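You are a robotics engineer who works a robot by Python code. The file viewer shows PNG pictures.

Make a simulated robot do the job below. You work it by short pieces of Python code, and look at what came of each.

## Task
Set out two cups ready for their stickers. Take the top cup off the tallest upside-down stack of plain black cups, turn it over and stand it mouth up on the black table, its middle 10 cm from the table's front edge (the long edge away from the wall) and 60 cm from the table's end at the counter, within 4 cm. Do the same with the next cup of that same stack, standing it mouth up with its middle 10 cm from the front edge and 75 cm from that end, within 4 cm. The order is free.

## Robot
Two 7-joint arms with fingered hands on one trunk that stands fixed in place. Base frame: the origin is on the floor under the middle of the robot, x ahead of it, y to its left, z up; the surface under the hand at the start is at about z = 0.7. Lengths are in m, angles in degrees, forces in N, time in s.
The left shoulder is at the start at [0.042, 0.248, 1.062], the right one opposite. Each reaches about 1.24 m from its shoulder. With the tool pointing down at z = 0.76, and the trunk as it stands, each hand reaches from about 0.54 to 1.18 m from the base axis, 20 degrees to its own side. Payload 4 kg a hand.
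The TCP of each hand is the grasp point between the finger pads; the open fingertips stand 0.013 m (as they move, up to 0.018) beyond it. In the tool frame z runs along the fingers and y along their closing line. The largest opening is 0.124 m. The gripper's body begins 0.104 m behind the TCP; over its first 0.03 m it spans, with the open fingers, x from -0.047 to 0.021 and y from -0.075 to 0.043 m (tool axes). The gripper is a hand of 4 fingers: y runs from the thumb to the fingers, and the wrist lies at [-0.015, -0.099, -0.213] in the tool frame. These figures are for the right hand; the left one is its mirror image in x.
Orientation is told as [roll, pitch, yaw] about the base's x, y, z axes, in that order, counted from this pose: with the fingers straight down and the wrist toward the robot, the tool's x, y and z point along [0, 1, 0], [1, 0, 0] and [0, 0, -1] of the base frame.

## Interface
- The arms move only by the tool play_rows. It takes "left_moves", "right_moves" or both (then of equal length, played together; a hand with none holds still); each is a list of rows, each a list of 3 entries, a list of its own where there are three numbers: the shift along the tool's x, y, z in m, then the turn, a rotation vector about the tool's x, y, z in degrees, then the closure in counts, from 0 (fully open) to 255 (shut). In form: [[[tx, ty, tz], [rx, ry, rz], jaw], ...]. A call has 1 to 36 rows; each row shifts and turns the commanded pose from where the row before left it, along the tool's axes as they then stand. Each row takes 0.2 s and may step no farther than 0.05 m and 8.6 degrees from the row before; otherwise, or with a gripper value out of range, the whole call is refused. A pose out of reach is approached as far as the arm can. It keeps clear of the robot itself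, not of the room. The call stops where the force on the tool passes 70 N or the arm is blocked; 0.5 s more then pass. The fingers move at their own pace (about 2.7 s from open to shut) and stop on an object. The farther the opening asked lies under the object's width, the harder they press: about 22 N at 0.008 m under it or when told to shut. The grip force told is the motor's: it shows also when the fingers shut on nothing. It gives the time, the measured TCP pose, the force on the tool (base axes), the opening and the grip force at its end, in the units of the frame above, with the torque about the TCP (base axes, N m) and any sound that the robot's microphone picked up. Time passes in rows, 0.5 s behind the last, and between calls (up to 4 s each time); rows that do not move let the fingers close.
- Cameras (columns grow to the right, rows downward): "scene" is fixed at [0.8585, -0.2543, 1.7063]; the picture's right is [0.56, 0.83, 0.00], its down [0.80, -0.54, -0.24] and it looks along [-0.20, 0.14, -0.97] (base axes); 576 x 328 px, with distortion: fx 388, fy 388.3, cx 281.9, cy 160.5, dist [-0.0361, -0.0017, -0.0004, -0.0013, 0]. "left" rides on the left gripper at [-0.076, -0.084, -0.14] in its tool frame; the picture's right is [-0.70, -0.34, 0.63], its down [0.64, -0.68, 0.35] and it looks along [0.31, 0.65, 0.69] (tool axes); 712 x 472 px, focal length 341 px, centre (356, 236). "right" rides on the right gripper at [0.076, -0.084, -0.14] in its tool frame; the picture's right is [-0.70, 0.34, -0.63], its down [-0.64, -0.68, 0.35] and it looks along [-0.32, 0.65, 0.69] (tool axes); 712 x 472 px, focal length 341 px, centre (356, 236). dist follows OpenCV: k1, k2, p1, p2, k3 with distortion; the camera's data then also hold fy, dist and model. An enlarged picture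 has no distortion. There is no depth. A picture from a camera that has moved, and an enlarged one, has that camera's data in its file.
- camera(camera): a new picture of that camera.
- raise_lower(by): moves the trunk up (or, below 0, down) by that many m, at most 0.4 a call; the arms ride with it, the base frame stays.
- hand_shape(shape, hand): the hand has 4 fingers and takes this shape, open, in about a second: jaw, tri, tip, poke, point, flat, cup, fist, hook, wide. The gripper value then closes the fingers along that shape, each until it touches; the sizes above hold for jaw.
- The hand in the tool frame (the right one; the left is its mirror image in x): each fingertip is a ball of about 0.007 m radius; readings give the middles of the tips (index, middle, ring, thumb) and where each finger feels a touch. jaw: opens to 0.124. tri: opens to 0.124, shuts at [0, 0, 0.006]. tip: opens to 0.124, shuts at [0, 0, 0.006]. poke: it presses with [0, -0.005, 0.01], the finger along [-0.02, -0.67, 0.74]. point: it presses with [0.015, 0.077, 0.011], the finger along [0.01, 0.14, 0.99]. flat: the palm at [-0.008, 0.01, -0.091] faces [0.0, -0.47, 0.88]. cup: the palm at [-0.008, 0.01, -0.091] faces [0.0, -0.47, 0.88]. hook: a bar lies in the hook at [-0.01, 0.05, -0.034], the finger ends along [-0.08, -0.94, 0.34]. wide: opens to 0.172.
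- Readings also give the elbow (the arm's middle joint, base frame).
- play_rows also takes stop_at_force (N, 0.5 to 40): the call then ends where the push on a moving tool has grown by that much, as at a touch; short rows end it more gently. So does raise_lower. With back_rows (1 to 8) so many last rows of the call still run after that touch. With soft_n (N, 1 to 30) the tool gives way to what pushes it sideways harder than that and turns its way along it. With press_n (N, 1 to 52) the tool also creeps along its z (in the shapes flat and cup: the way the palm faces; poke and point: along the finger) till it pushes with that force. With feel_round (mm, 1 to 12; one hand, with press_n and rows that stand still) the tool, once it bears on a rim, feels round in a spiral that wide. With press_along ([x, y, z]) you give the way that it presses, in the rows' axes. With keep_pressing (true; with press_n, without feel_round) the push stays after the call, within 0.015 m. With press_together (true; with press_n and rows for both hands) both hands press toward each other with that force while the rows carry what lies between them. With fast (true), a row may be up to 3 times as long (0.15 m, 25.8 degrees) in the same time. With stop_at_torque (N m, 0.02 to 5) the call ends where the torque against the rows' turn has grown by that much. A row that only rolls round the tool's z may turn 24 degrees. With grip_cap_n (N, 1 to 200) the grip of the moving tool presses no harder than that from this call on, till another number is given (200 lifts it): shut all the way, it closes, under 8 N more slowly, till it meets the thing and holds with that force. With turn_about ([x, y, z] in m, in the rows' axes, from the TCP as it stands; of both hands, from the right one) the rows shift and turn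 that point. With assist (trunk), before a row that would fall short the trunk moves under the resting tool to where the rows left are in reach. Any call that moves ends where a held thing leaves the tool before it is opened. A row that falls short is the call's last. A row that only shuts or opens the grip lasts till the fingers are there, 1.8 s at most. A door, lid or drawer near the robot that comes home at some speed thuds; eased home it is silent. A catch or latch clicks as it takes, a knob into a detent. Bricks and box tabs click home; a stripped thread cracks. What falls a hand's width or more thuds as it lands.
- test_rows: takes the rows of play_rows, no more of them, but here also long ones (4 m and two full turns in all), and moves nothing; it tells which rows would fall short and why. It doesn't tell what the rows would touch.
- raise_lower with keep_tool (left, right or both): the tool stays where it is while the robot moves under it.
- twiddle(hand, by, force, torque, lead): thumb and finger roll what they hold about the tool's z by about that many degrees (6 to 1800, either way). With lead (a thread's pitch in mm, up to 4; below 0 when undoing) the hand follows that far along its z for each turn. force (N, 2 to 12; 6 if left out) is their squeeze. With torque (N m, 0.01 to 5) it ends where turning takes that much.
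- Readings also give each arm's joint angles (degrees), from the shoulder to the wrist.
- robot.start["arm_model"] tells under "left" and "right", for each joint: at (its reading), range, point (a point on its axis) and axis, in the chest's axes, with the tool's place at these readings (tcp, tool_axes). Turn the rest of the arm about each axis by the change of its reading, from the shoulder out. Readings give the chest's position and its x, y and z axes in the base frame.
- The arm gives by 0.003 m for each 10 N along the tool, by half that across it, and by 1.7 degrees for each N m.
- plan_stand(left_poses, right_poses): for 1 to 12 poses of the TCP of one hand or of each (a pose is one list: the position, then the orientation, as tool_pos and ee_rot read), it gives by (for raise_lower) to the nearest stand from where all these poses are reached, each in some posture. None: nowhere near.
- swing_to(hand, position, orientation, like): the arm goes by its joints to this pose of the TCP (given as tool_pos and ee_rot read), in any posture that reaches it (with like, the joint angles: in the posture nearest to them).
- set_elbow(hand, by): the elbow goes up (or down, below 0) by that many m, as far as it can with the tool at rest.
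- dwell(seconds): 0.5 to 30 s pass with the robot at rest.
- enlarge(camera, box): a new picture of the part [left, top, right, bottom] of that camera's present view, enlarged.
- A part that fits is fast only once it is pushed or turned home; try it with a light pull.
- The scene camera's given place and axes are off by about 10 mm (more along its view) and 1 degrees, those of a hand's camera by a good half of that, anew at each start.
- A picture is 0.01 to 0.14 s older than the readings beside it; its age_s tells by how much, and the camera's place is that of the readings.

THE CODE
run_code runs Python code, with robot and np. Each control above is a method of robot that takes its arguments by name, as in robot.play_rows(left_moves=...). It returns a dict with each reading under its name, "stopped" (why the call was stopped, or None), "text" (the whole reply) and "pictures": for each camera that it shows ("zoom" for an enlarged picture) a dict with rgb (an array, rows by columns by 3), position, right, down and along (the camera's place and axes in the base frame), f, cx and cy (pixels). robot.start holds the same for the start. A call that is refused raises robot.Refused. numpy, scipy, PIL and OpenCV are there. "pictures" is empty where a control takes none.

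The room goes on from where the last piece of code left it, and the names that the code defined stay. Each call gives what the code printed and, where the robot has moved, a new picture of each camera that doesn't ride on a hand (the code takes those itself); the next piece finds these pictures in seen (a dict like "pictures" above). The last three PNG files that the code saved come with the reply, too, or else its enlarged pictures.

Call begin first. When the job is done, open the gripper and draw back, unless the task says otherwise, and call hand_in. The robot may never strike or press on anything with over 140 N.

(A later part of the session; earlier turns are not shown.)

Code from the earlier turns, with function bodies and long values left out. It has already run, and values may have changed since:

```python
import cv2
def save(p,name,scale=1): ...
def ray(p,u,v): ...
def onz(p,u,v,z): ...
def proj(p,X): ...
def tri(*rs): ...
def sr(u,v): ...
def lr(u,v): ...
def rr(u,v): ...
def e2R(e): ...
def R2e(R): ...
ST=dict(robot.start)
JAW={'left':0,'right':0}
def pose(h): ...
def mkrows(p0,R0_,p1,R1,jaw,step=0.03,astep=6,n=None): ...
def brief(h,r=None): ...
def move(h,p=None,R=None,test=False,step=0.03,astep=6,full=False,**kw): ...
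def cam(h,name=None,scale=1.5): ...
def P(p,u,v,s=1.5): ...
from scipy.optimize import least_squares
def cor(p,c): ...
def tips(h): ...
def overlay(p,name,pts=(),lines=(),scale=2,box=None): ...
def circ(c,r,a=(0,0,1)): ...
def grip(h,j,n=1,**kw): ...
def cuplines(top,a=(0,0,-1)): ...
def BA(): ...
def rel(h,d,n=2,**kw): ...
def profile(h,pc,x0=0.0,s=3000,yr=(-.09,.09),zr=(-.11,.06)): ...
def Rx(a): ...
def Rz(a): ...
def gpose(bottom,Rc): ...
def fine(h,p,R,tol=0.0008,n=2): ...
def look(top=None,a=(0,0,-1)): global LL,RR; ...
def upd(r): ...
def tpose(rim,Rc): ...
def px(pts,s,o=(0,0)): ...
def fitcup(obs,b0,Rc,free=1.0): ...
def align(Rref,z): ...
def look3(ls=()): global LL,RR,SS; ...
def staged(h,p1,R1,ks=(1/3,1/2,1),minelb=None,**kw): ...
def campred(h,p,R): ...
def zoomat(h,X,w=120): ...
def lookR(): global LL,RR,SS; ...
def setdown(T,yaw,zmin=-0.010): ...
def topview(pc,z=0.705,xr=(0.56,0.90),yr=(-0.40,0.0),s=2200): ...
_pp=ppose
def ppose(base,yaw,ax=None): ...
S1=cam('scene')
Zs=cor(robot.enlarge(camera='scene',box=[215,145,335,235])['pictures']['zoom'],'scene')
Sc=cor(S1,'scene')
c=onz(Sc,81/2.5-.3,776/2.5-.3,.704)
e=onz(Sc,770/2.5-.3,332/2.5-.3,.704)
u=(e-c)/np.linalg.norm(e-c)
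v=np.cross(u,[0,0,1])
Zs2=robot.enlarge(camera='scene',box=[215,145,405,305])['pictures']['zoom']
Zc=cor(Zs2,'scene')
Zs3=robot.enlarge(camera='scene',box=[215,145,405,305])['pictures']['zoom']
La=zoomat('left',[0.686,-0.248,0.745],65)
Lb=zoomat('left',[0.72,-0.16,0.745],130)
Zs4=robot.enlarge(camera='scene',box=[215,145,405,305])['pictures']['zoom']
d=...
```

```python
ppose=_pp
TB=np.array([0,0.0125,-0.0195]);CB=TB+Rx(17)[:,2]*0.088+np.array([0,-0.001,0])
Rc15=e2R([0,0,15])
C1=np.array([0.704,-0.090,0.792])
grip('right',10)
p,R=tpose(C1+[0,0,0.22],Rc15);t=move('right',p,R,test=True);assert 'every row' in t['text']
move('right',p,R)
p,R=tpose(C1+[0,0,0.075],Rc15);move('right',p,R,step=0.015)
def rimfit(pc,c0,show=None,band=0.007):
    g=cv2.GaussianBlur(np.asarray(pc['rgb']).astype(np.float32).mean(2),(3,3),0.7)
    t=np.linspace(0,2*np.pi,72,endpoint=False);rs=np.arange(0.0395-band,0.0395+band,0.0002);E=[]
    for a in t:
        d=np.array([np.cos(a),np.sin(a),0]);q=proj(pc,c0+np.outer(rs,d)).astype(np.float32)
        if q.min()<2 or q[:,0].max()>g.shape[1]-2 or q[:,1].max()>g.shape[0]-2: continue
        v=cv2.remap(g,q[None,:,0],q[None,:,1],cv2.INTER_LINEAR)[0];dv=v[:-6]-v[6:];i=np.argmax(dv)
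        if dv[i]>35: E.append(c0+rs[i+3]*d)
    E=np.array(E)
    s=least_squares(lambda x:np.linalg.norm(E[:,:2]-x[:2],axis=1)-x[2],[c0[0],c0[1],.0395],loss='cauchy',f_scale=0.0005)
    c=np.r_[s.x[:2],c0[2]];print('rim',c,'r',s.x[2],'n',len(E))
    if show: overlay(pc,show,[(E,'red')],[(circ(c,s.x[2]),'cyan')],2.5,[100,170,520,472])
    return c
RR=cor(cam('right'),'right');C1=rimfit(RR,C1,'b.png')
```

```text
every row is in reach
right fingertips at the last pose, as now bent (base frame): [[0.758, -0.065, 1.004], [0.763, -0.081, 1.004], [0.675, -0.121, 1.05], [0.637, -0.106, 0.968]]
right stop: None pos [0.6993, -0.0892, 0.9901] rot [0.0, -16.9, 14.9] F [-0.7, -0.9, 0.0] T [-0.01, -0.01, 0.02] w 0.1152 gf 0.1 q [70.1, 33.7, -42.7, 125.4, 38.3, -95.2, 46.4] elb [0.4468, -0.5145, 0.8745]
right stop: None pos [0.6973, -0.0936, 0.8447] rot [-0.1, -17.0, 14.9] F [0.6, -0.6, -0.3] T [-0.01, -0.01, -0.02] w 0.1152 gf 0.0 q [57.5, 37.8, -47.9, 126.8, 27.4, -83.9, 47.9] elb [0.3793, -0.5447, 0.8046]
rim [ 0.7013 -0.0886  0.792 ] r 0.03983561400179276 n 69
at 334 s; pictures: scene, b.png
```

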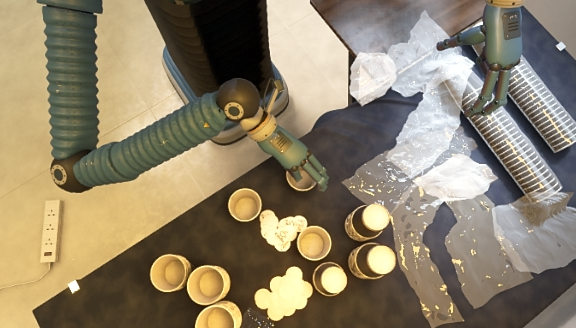

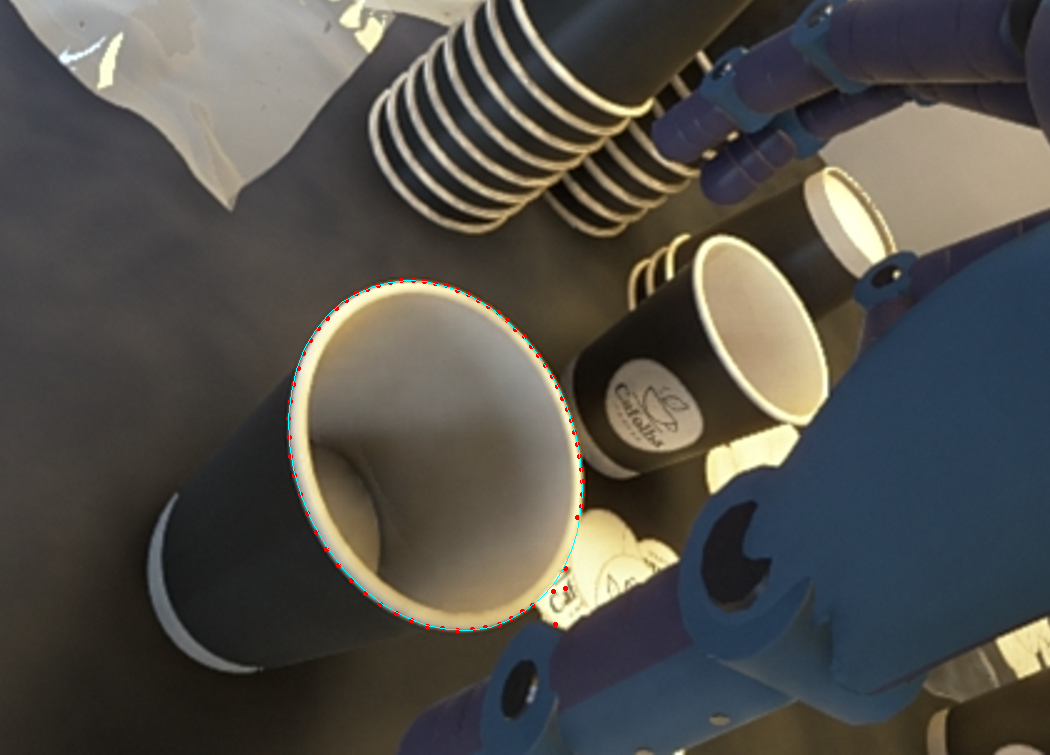

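```python
def around(C):
    p,R=tpose(C+[0,0,0.04],Rc15);move('right',p,R,step=0.012)
    p,R=tpose(C,Rc15);move('right',p,R,step=0.008,stop_at_force=2.5);fine('right',p,R,tol=0.0012)
    grip('right',55,grip_cap_n=2.2)
    RR=cor(cam('right'),'right');C=rimfit(RR,C,'b.png');p,R=pose('right');print('rim in tool',R.T@(C-p),ST.get('right_touch'));return C
C1=around(C1)
```

```text
right stop: None pos [0.6946, -0.0911, 0.8086] rot [0.0, -16.8, 15.4] F [0.4, -0.6, -0.1] T [0.02, -0.01, -0.01] w 0.1152 gf 0.1 q [54.5, 38.0, -49.0, 126.3, 24.5, -81.0, 47.9] elb [0.3654, -0.5448, 0.7874]
right stop: None pos [0.6962, -0.0877, 0.7693] rot [0.1, -17.2, 14.9] F [-0.4, 0.3, 0.1] T [-0.01, -0.03, -0.01] w 0.1152 gf 0.1 q [51.4, 38.2, -50.5, 125.1, 20.8, -77.7, 49.0] elb [0.3463, -0.5475, 0.7679]
err [-0.     -0.0005  0.0006]
rim [ 0.6989 -0.0896  0.792 ] r 0.037234605808797186 n 17
rim in tool [ 0.0003  0.01   -0.0196] None
at 339 s; pictures: scene, b.png
```

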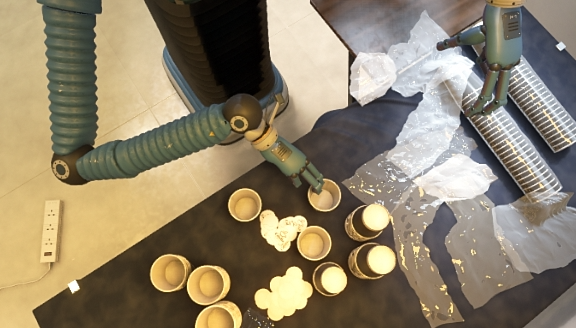

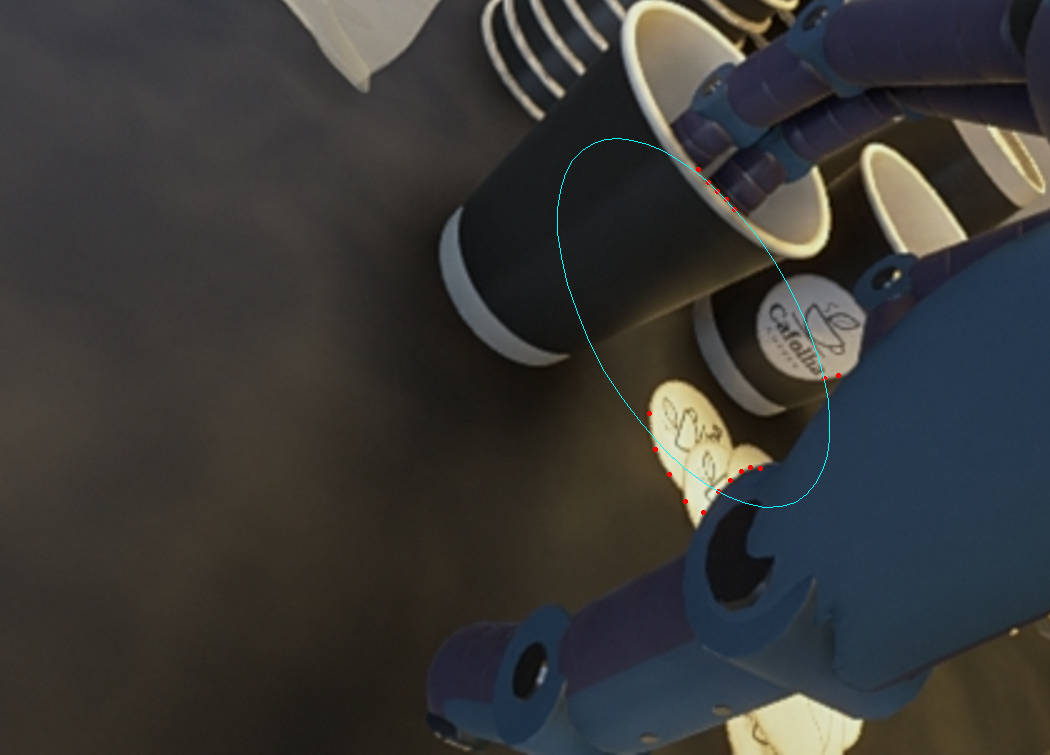

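```python
print(ST['text'])
Zs5=cor(robot.enlarge(camera='scene',box=[260,150,400,260])['pictures']['zoom'],'scene');overlay(Zs5,'a.png',[(tips('right'),'lime')],[],2)
cam('left','b.png');cam('right','c.png')
print(tips('right'))
```

```text
time: 338.8
left_tool_pos: [0.761, 0.2011, 1.082]
left_ee_rot: [-9.9, 0.0, -15.0]
left_ft_force: [-0.6, -0.9, 0.1]
left_mean force: [-0.05, 0.13, 0.12]
left_ft_torque: [0.04, 0.0, 0.01]
left_gripper_width: 0.1235
left_gripper_force: 0.0
left_shape: tri
left_fingertips: [[-0.0083, 0.0686, 0.0044], [0.0092, 0.0691, 0.0052], [0.024, -0.0103, -0.0668], [-0.0008, -0.069, 0.001]]
left_joint angles: [103.7, 50.3, -70.7, 104.4, 81.6, -77.4, 43.2]
left_elbow: [0.3965, 0.6252, 1.1122]
right_tool_pos: [0.6954, -0.0908, 0.7703]
right_ee_rot: [0.1, -17.2, 14.9]
right_ft_force: [-0.3, 0.1, -0.6]
right_mean force: [-0.24, 0.32, -0.07]
right_ft_torque: [0.01, -0.01, -0.03]
right_gripper_width: 0.0985
right_gripper_force: 0.0
right_shape: tri
right_fingertips: [[0.0093, 0.0575, 0.0044], [-0.0098, 0.0561, 0.0051], [-0.0239, -0.0098, -0.0673], [0.0002, -0.0545, 0.0043]]
right_joint angles: [51.3, 38.4, -50.4, 125.3, 20.9, -77.6, 49.0]
right_elbow: [0.3487, -0.5501, 0.7743]
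right joints allow a turn about the tool's z of: [70.0, -240.0]
trunk travel left (down, up): [-0.23, 0.248]
chest position: [0.006, 0.0009, 1.0709]
chest axes: [[0.9884, -0.0001, -0.1518], [0.0, 1.0, -0.0008], [0.1518, 0.0007, 0.9884]]
[[ 0.7473 -0.0673  0.7831]
 [ 0.7512 -0.0861  0.782 ]
 [ 0.6733 -0.1215  0.8317]
 [ 0.6463 -0.1037  0.7501]]
at 339 s; pictures: a.png, b.png, c.png
```

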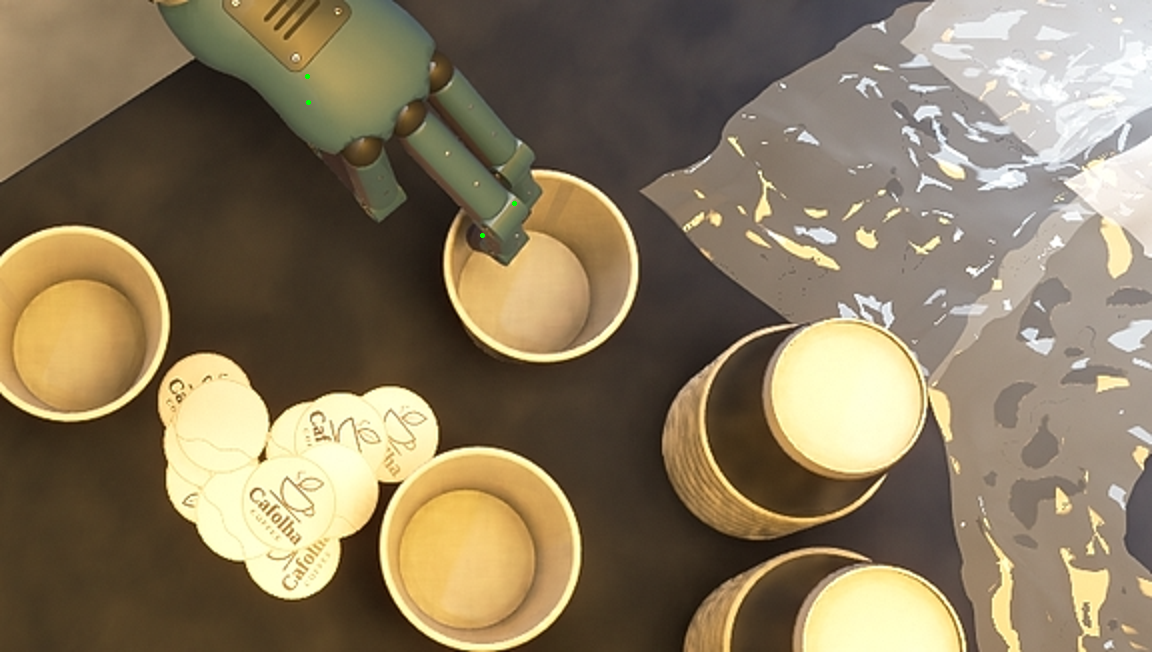

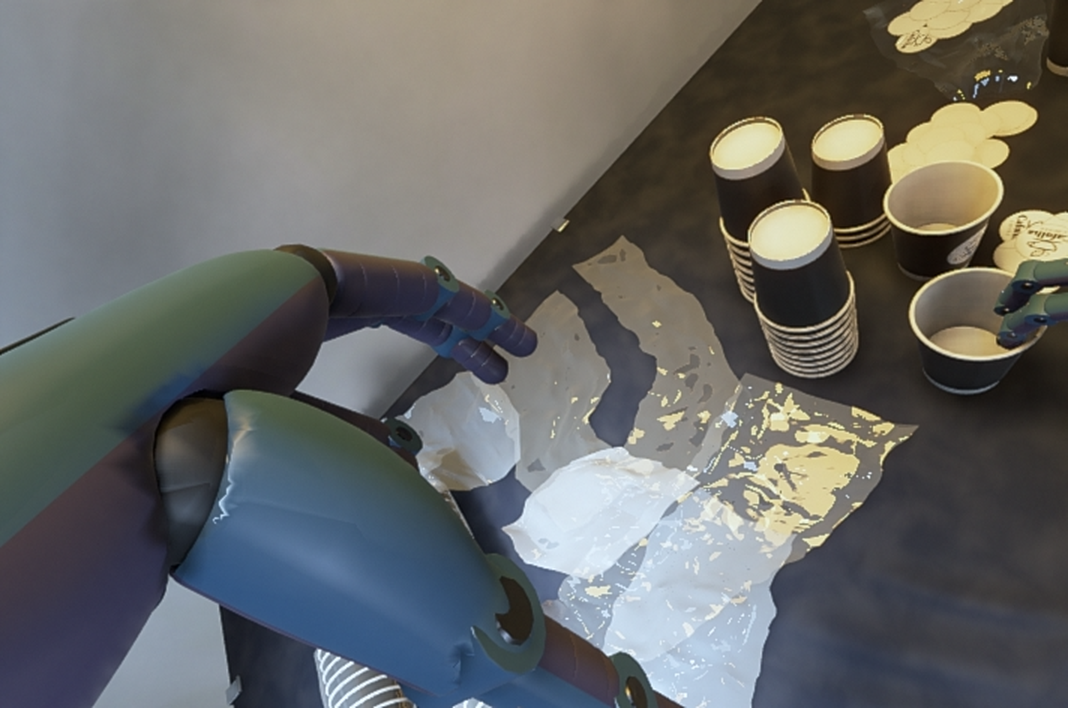

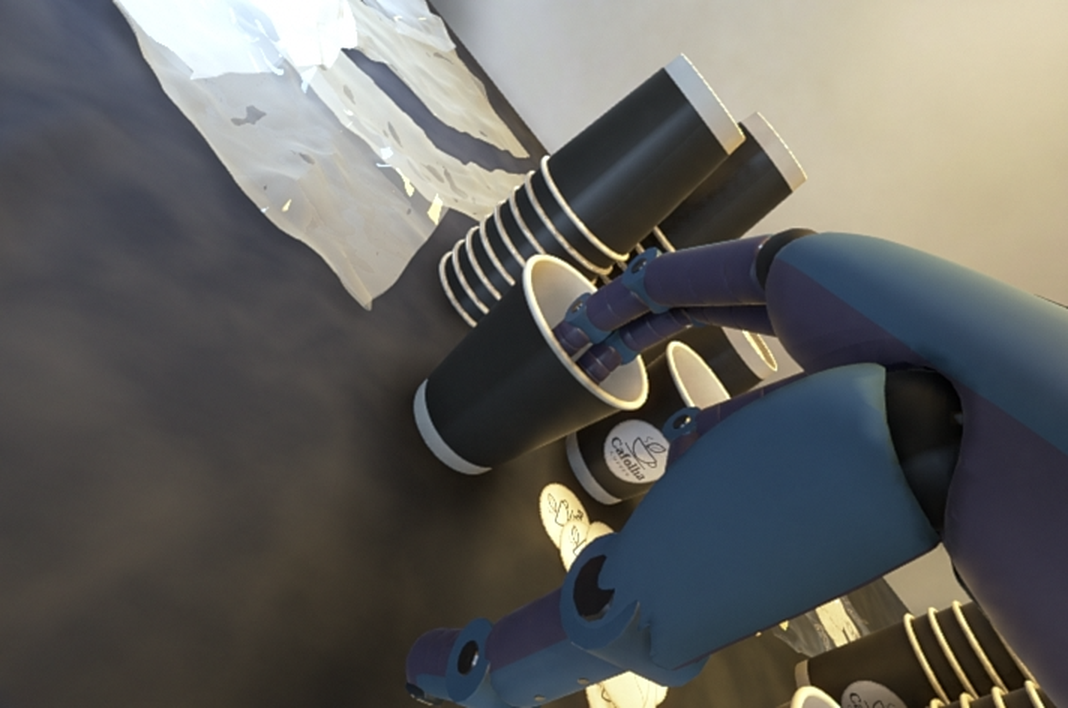

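```python
for zf in(0.711,0.716):
    a=onz(Zs5,541/2,265/2,0.792);b=onz(Zs5,526/2,291/2,zf);print(a,a-b)
r=rel('right',[0,0,0.03],6,stop_at_force=2);print(r['text'][-300:],ST.get('right_touch'))
r=rel('right',[0,0,0.07],6)
RR=cor(cam('right'),'right');C1=rimfit(RR,np.array([0.771,-0.072,0.792]),'b.png')
Zs6=cor(robot.enlarge(camera='scene',box=[260,150,400,260])['pictures']['zoom'],'scene');save(Zs6,'a.png',2)
```

```text
[ 0.7759 -0.075   0.792 ] [ 0.0014 -0.0029  0.081 ]
[ 0.7759 -0.075   0.792 ] [ 0.001 -0.002  0.076]
right stop: None pos [0.6949, -0.091, 0.7999] rot [0.1, -17.2, 14.9] F [0.4, 0.3, 0.2] T [0.01, -0.01, 0.0] w 0.0944 gf 0.0 q [54.2, 38.4, -49.8, 126.2, 23.5, -80.1, 49.0] elb [0.362, -0.5495, 0.7864]
26.2, 23.5, -80.1, 49.0]
right_elbow: [0.362, -0.5495, 0.7864]
right joints allow a turn about the tool's z of: [50.0, -240.0]
trunk travel left (down, up): [-0.23, 0.248]
chest position: [0.0076, 0.0014, 1.0704]
chest axes: [[0.9882, -0.0001, -0.1529], [0.0, 1.0, -0.0008], [0.1529, 0.0007, 0.9882]] None
right stop: None pos [0.6971, -0.0892, 0.8711] rot [0.1, -17.2, 14.9] F [-0.7, 0.1, -0.2] T [-0.01, 0.01, -0.01] w 0.0944 gf 0.1 q [59.5, 36.8, -46.8, 127.1, 29.1, -86.1, 47.8] elb [0.3914, -0.5386, 0.8151]
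rim [ 0.7723 -0.0727  0.792 ] r 0.040459604205694506 n 72
at 342 s; pictures: scene, b.png, a.png
```

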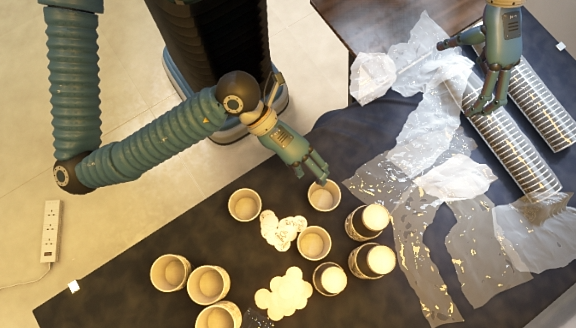

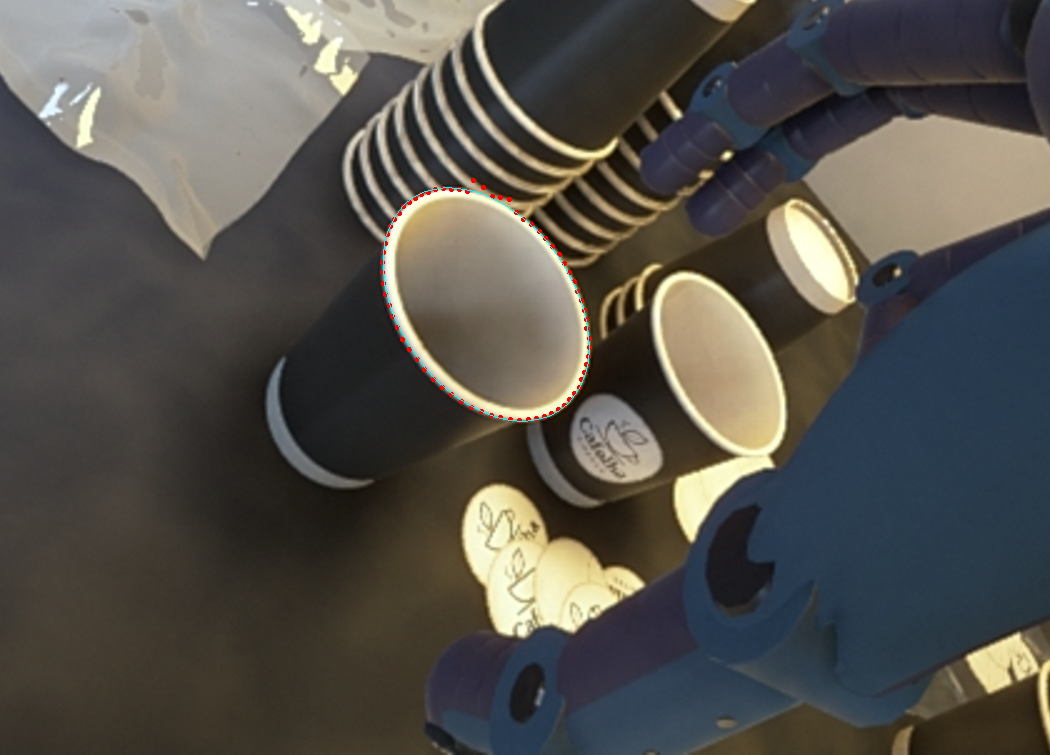

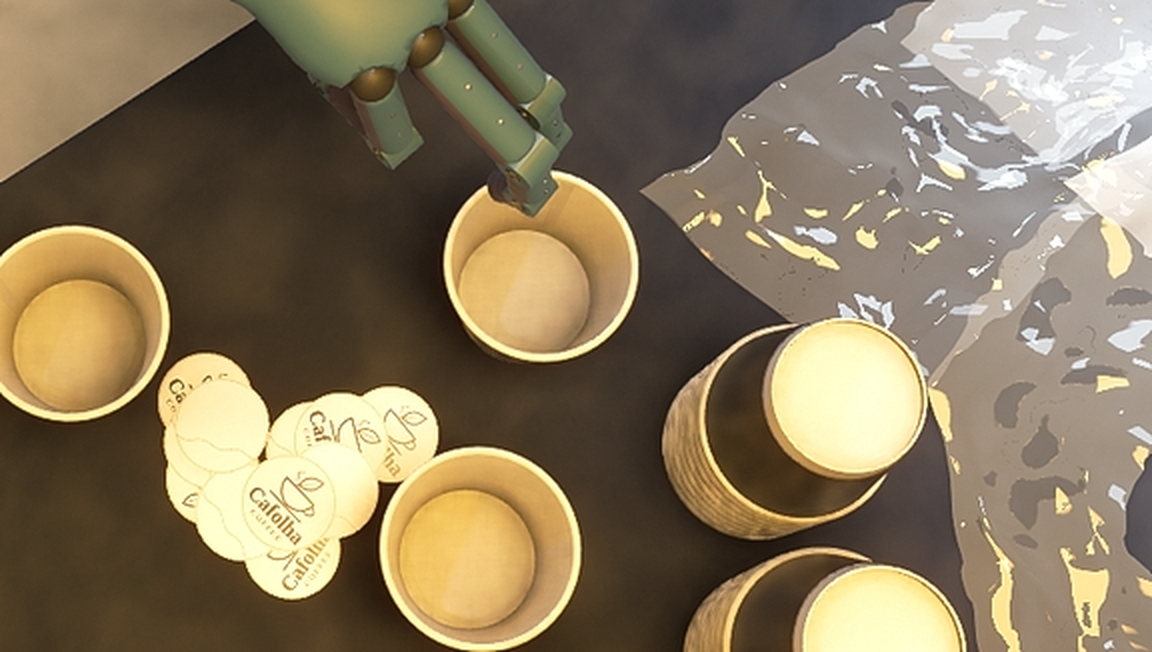

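```python
def Ry(yaw): return e2R([0,0,yaw])
grip('right',10)
p,R=tpose(C1+[0,0,0.17],Ry(15));p0,_=pose('right');move('right',[p0[0],p0[1],p[2]])
p,R=tpose(C1+[0,0,0.17],Ry(80));t=move('right',p,R,test=True);assert 'every row' in t['text']
staged('right',p,R,ks=(.5,1))
def rimtrack(C,name='b.png'):
    pc=cor(cam('right'),'right');c=rimfit(pc,C,name);return c
p,R=tpose(C1+[0,0,0.08],Ry(80));move('right',p,R,step=0.012)
C1=rimtrack(C1)
cam('left','a.png')
```

```text
right stop: None pos [0.6974, -0.0899, 0.9386] rot [0.1, -17.2, 14.9] F [0.3, 0.3, 0.4] T [0.01, 0.01, -0.03] w 0.1149 gf 0.0 q [65.5, 35.3, -44.5, 126.9, 34.6, -91.4, 47.3] elb [0.4192, -0.5295, 0.8514]
every row is in reach
right fingertips at the last pose, as now bent (base frame): [[0.772, -0.014, 0.954], [0.789, -0.016, 0.955], [0.788, -0.112, 1.001], [0.759, -0.142, 0.918]]
right stop: None pos [0.7334, -0.0851, 0.9383] rot [0.2, -16.9, 47.2] F [-0.3, -0.3, -1.3] T [0.01, 0.01, -0.03] w 0.1149 gf 0.0 q [65.6, 38.1, -41.0, 115.8, 63.0, -71.2, 13.0] elb [0.4123, -0.547, 0.8592]
right stop: None pos [0.771, -0.0769, 0.9415] rot [-0.1, -16.8, 80.3] F [-0.5, 1.1, 0.7] T [0.01, -0.02, -0.02] w 0.1149 gf 0.1 q [69.5, 32.9, -40.3, 97.6, 93.5, -75.9, -28.8] elb [0.448, -0.5136, 0.8716]
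right stop: None pos [0.7722, -0.0798, 0.8495] rot [-0.2, -17.1, 79.9] F [0.0, -1.1, 0.2] T [0.02, 0.04, 0.03] w 0.1149 gf 0.1 q [62.4, 33.7, -41.0, 97.8, 90.9, -71.5, -33.6] elb [0.4175, -0.5176, 0.8266]
rim [ 0.7757 -0.076   0.792 ] r 0.040001681299900005 n 69
at 354 s; pictures: scene, b.png, a.png
```

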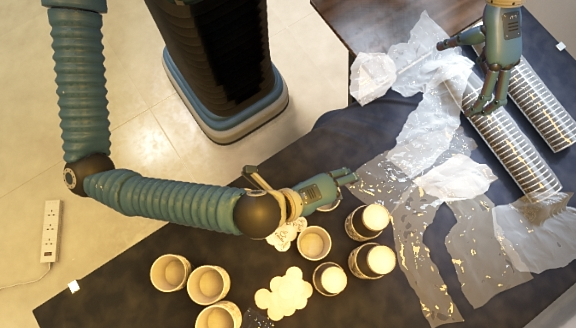

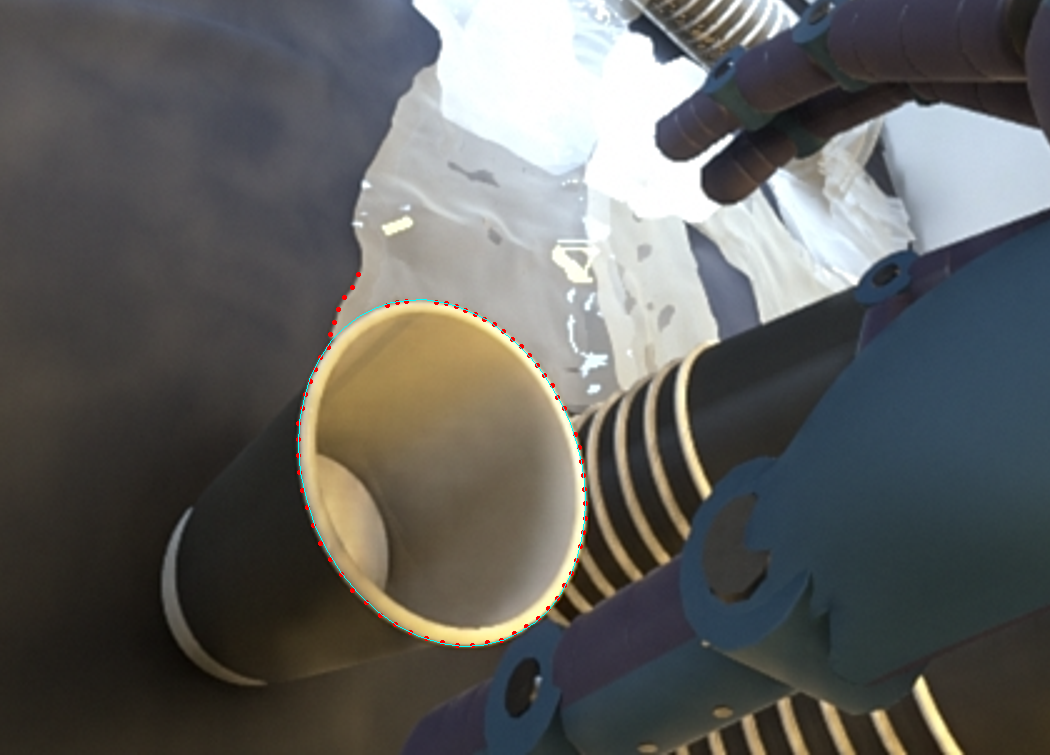

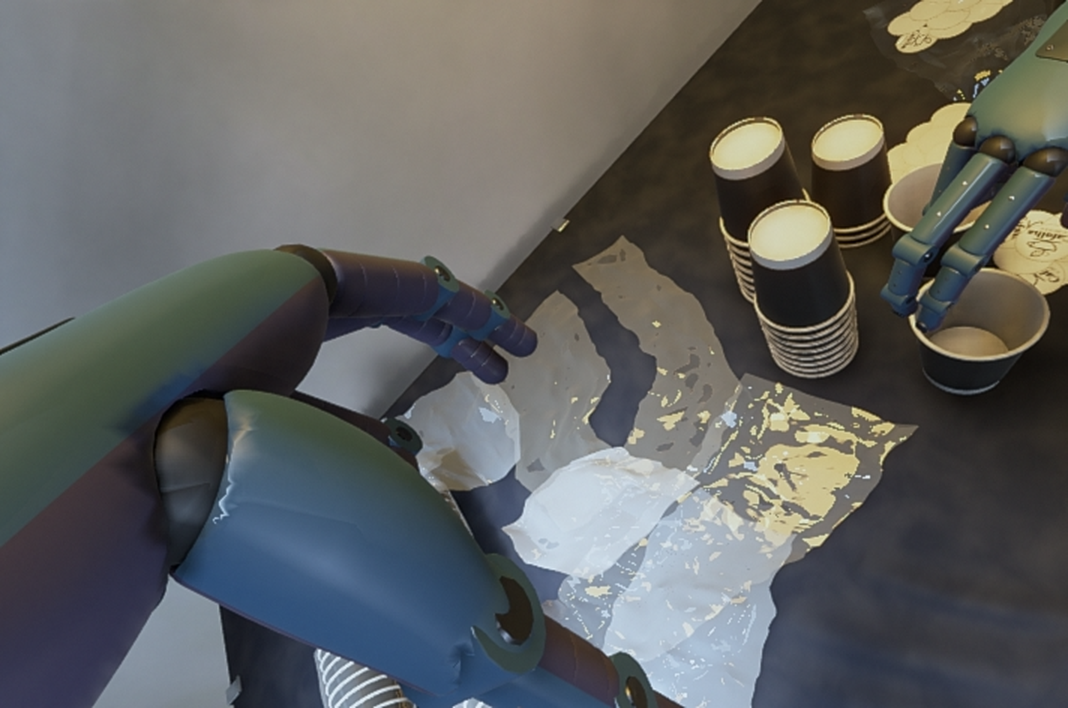

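```python
def rimfit2(pc,c0,band=0.007):
    g=cv2.GaussianBlur(np.asarray(pc['rgb']).astype(np.float32).mean(2),(3,3),0.7)
    t=np.linspace(0,2*np.pi,72,endpoint=False);rs=np.arange(0.0398-band,0.0398+band,0.0002);E=[]
    for a in t:
        d=np.array([np.cos(a),np.sin(a),0]);q=proj(pc,c0+np.outer(rs,d)).astype(np.float32)
        if q.min()<2 or q[:,0].max()>g.shape[1]-2 or q[:,1].max()>g.shape[0]-2: continue
        v=cv2.remap(g,q[None,:,0],q[None,:,1],cv2.INTER_LINEAR)[0];dv=v[:-6]-v[6:];i=np.argmax(dv)
        if dv[i]>30: E.append(c0+rs[i+3]*d)
    if len(E)<8: return c0,0
    E=np.array(E)
    s=least_squares(lambda x:np.r_[np.linalg.norm(E[:,:2]-x[:2],axis=1)-x[2],(x[2]-.0398)],[c0[0],c0[1],.0398],loss='cauchy',f_scale=0.0005)
    return np.r_[s.x[:2],c0[2]],int((np.abs(s.fun)<0.0008).sum())
def descend(C,yaw,hs=(0.068,0.06,0.052,0.044,0.036,0.028,0.02,0.012,0.005,0)):
    for h in hs:
        p,R=tpose(C+[0,0,h],Ry(yaw));p0,_=pose('right')
        p[:2]=p0[:2]+0.6*(p[:2]-p0[:2])
        rows=mkrows(p0,pose('right')[1],p,R,JAW['right'],n=2)
        r=upd(robot.play_rows(right_moves=rows,stop_at_force=2.5))
        pc=cor(cam('right'),'right');c,n=rimfit2(pc,C)
        p,R=pose('right');print(h,c,n,'in tool',R.T@(c-p),r['stopped'],ST.get('right_touch'))
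        if n<22 or np.linalg.norm(c-C)>0.006 or r['stopped'] or ST.get('right_touch'): print('HALT');break
    overlay(pc,'b.png',[],[(circ(c,.0398),'cyan')],2.5,[100,170,520,472]);return c
c=descend(C1,80)
```

```text
0.068 [ 0.7731 -0.0753  0.792 ] 61 in tool [-0.0001 -0.0062  0.0448] None None
0.06 [ 0.7728 -0.0772  0.792 ] 52 in tool [ 0.003  -0.0063  0.0365] None None
0.052 [ 0.7736 -0.0765  0.792 ] 50 in tool [ 0.0007 -0.004   0.0307] None None
0.044 [ 0.7749 -0.0755  0.792 ] 46 in tool [ 0.0009 -0.0001  0.0227] None None
0.036 [ 0.7731 -0.0778  0.792 ] 47 in tool [0.0028 0.0013 0.0147] None None
0.028 [ 0.7728 -0.0769  0.792 ] 43 in tool [0.0014 0.0024 0.0075] None None
0.02 [ 0.7723 -0.0774  0.792 ] 40 in tool [0.0038 0.0046 0.0001] None None
0.012 [ 0.7745 -0.0781  0.792 ] 35 in tool [ 0.001   0.0058 -0.0104] None None
0.005 [ 0.773  -0.0796  0.792 ] 34 in tool [ 0.0038  0.0073 -0.0167] None None
0 [ 0.7709 -0.0807  0.792 ] 35 in tool [ 0.003   0.0072 -0.02  ] None None
HALT
at 363 s; pictures: scene, b.png
```

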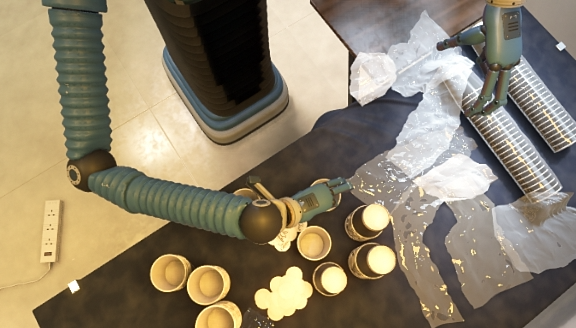

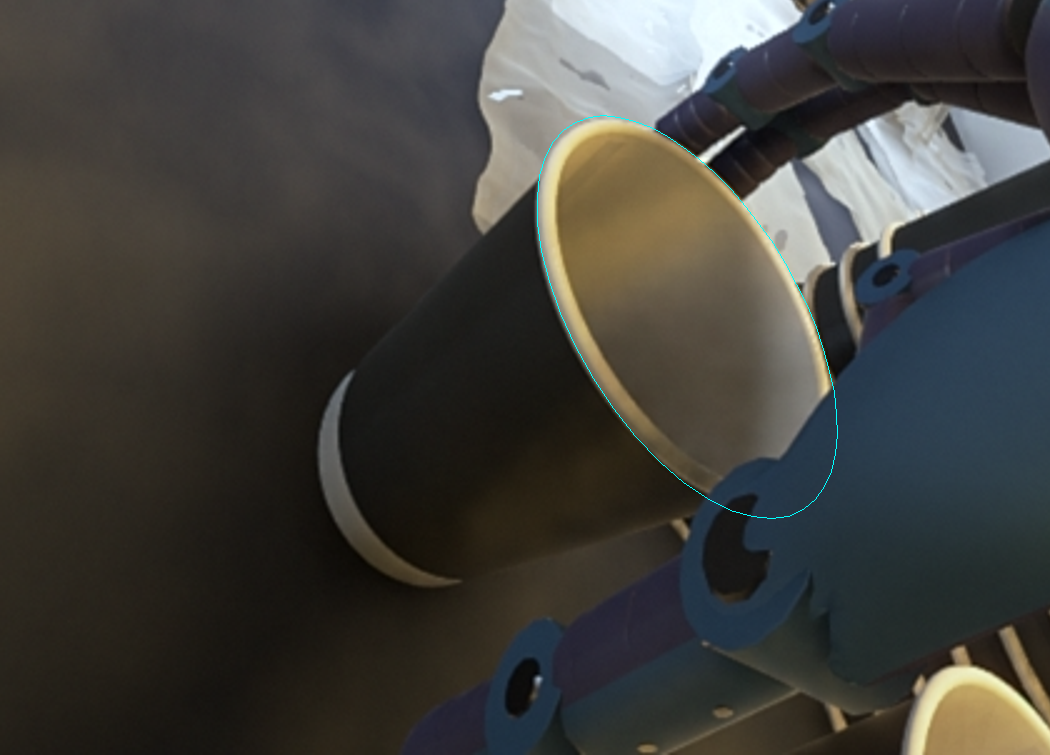

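```python
pc=cor(cam('right'),'right');p,R=pose('right')
for z in(0.792,0.790,0.788):
    c,n=rimfit2(pc,np.array([0.773+(0.792-z),-0.079+(0.792-z)*1.3,z]));print(z,c,n,R.T@(c-p))
print(R.T@(np.array([0.7745,-0.0757,0.790])-p))
grip('right',55,grip_cap_n=2.2);brief('right');print(ST.get('right_touch'))
RR=cor(cam('right'),'right');overlay(RR,'b.png',[],[],2.5,[100,170,520,472])
LL=zoomat('left',[0.774,-0.075,0.78],70);overlay(LL,'a.png',[(tips('right'),'lime')],cuplines([0.7745,-0.0757,0.703],(0,0,1)),1.5)
```

```text
0.792 [ 0.7705 -0.0807  0.792 ] 33 [ 0.0034  0.0071 -0.02  ]
0.79 [ 0.7727 -0.0781  0.79  ] 35 [ 0.0017  0.0093 -0.0173]
0.788 [ 0.7749 -0.0754  0.788 ] 29 [ 0.      0.0116 -0.0145]
[ 0.0003  0.0119 -0.0165]
right stop: None pos [0.7737, -0.0821, 0.771] rot [0.2, -16.7, 79.8] F [0.4, 0.1, 0.5] T [-0.02, 0.03, 0.0] w 0.0983 gf 0.1 q [57.5, 33.7, -42.5, 95.7, 89.5, -68.2, -38.8] elb [0.3948, -0.5159, 0.7959]
None
at 364 s; pictures: scene, b.png, a.png
```

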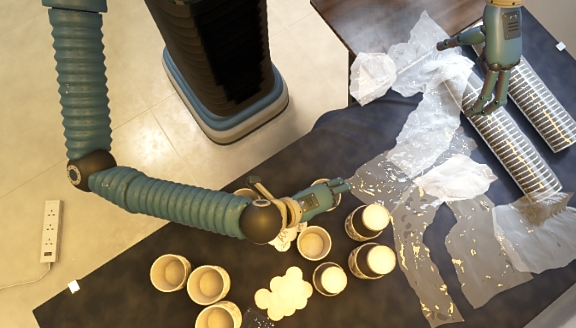

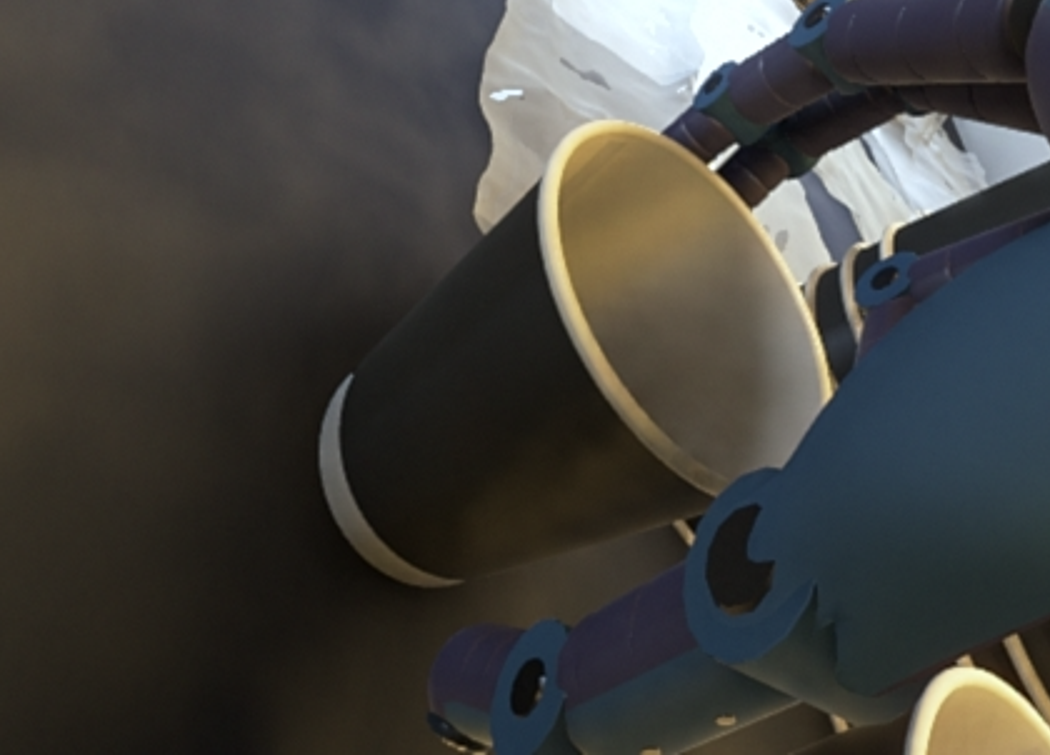

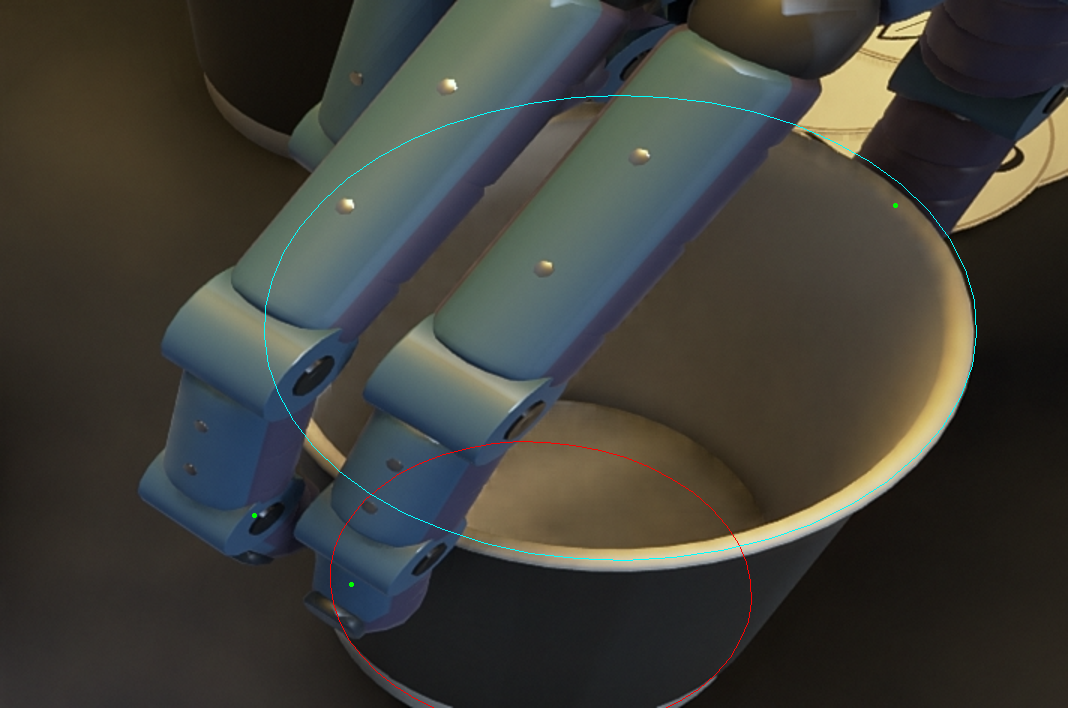

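```python
rel('right',[0,-0.0005,-0.0025],2)
grip('right',255,grip_cap_n=2.5);grip('right',255,5);brief('right');print(ST.get('right_touch'))
pick=pose('right');print(pick[0])
rel('right',[0,0,0.025],6);print(ST.get('right_touch'))
lookR()
```

```text
right stop: None pos [0.7737, -0.0838, 0.7675] rot [0.2, -16.7, 79.8] F [0.6, 0.0, -0.1] T [0.0, 0.05, 0.03] w 0.0965 gf 0.0 q [57.3, 33.8, -42.5, 95.8, 89.5, -68.1, -38.9] elb [0.3928, -0.5181, 0.7943]
right stop: None pos [0.7737, -0.0838, 0.7677] rot [0.2, -16.7, 79.8] F [0.5, 0.3, 0.5] T [0.0, -0.02, -0.02] w 0.0831 gf 2.6 q [57.3, 33.8, -42.5, 95.8, 89.5, -68.1, -38.9] elb [0.3928, -0.5181, 0.7943]
[[0.0096, 0.0423, -0.0004], [-0.0073, 0.0408, 0.0018], None, [0.0049, -0.0226, -0.032]]
[ 0.7737 -0.0838  0.7677]
right stop: None pos [0.7756, -0.0814, 0.7918] rot [0.2, -16.7, 79.8] F [-0.5, -0.7, -0.1] T [0.0, -0.01, -0.04] w 0.083 gf 2.3 q [58.8, 33.7, -42.0, 96.3, 89.9, -69.3, -37.4] elb [0.3984, -0.5152, 0.8034]
[[0.0093, 0.0429, -0.0011], [-0.0072, 0.0398, 0.0022], None, [0.0055, -0.0223, -0.0317]]
base [ 0.7763 -0.0765  0.7258] [0.0042 0.0046 1.    ]
at 369 s; pictures: scene, a.png, b.png
```

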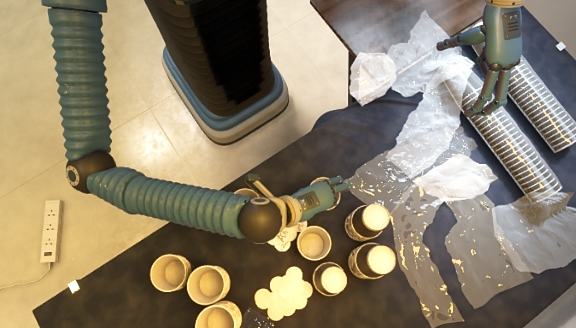

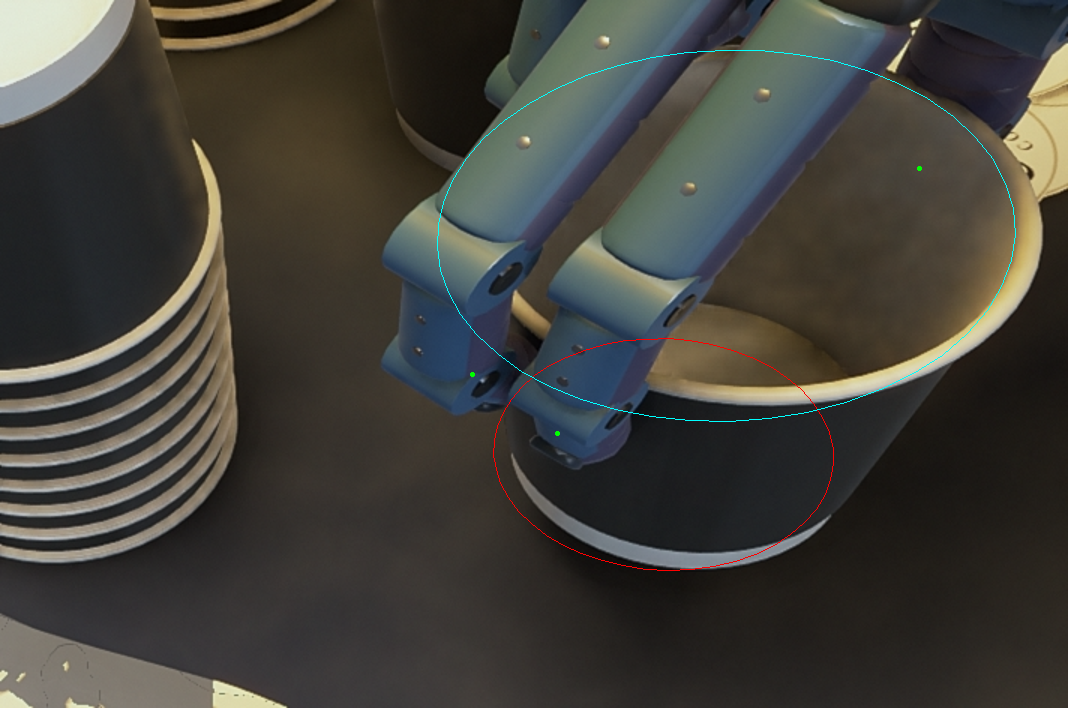

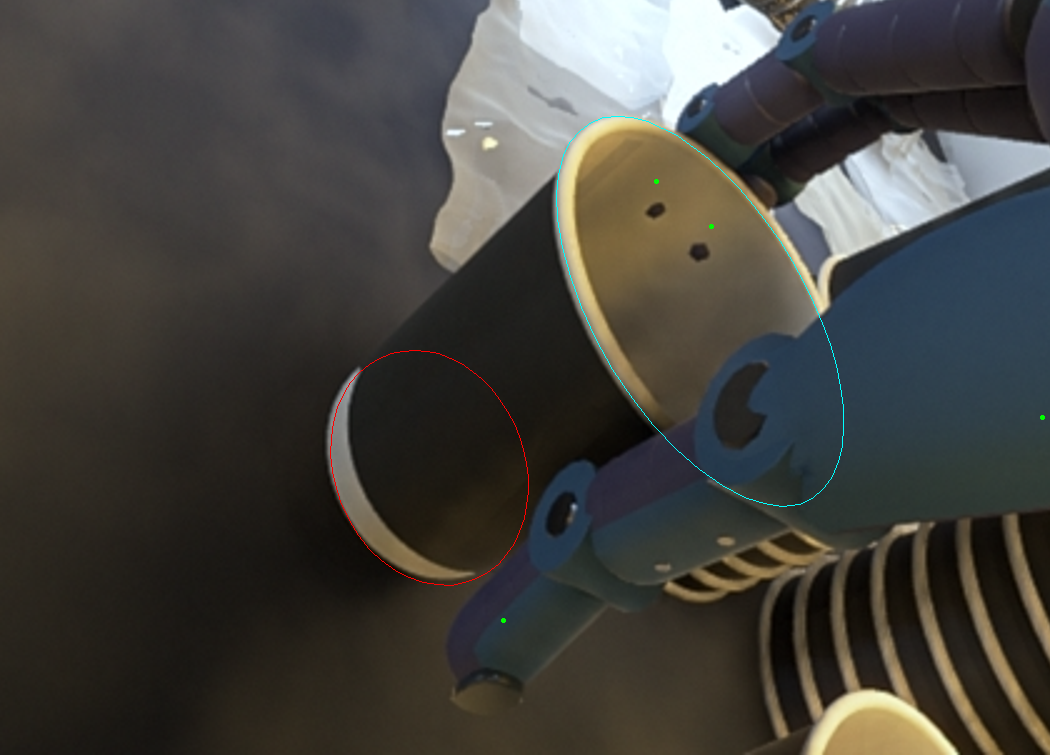

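```python
def carry_down(xy,Rt,zpick,zs=0.04):
    off=Rt@CB;p=np.array([xy[0]-off[0],xy[1]-off[1],zpick+zs])
    move('right',p,Rt,step=0.015,astep=4)
    p[2]=zpick+0.006;move('right',p,Rt,step=0.008,stop_at_force=2.5)
    for i in range(8):
        p0,R=pose('right')
        if p0[2]<zpick+0.0006: break
        d=np.r_[0.4*(p[:2]-p0[:2]),-min(0.002,p0[2]-zpick)]
        upd(robot.play_rows(right_moves=[[(R.T@d).tolist(),[0,0,0],255]]));upd(robot.dwell(seconds=1))
        f=ST['right_mean force'];print(ST['right_tool_pos'],f,ST.get('right_touch'))
        if f[2]>0.55: break
def release():
    grip('right',70,3);grip('right',15);grip('right',15,2);print(ST['right_gripper_width'],ST.get('right_touch'))
    rel('right',[0,0,0.03],4,stop_at_force=3);rel('right',[0,0,0.06],4)
rel('right',[0,0,0.02],3)
carry_down((0.685,0.03),pick[1],pick[0][2])
lookR()
```

```text
right stop: None pos [0.7738, -0.082, 0.8115] rot [0.2, -16.7, 79.8] F [-0.6, 0.0, -0.7] T [0.01, 0.01, -0.02] w 0.083 gf 3.2 q [60.1, 33.7, -41.6, 96.7, 90.2, -70.3, -36.1] elb [0.4076, -0.5144, 0.8104]
right stop: None pos [0.6851, 0.0247, 0.8087] rot [0.1, -16.7, 79.8] F [0.5, -0.1, -0.6] T [0.0, 0.0, -0.02] w 0.083 gf 2.4 q [58.4, 30.2, -46.8, 108.9, 79.8, -66.3, -21.0] elb [0.4102, -0.4849, 0.7879]
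right stop: None pos [0.684, 0.0253, 0.7727] rot [0.2, -16.7, 79.8] F [0.0, -0.4, -0.9] T [0.0, -0.01, -0.01] w 0.083 gf 2.5 q [55.9, 30.4, -47.6, 108.1, 78.8, -64.4, -23.3] elb [0.4003, -0.4895, 0.7748]
[0.6833, 0.0255, 0.7709] [0.0, -0.02, -0.04] [[0.0087, 0.0427, 0.0], [-0.0071, 0.0395, 0.002], None, [0.0052, -0.0232, -0.0313]]
[0.6839, 0.0251, 0.7704] [-0.01, -0.03, -0.15] [[0.0089, 0.0437, -0.0006], [-0.007, 0.0398, 0.0019], None, [0.005, -0.0229, -0.0327]]
[0.6843, 0.0253, 0.7668] [-0.09, -0.3, -0.49] [[0.0091, 0.0429, -0.0007], [-0.0072, 0.0395, 0.0025], None, [0.0053, -0.0226, -0.0326]]
base [0.685  0.0302 0.7008] [0.0042 0.0046 1.    ]
at 380 s; pictures: scene, a.png, b.png
```

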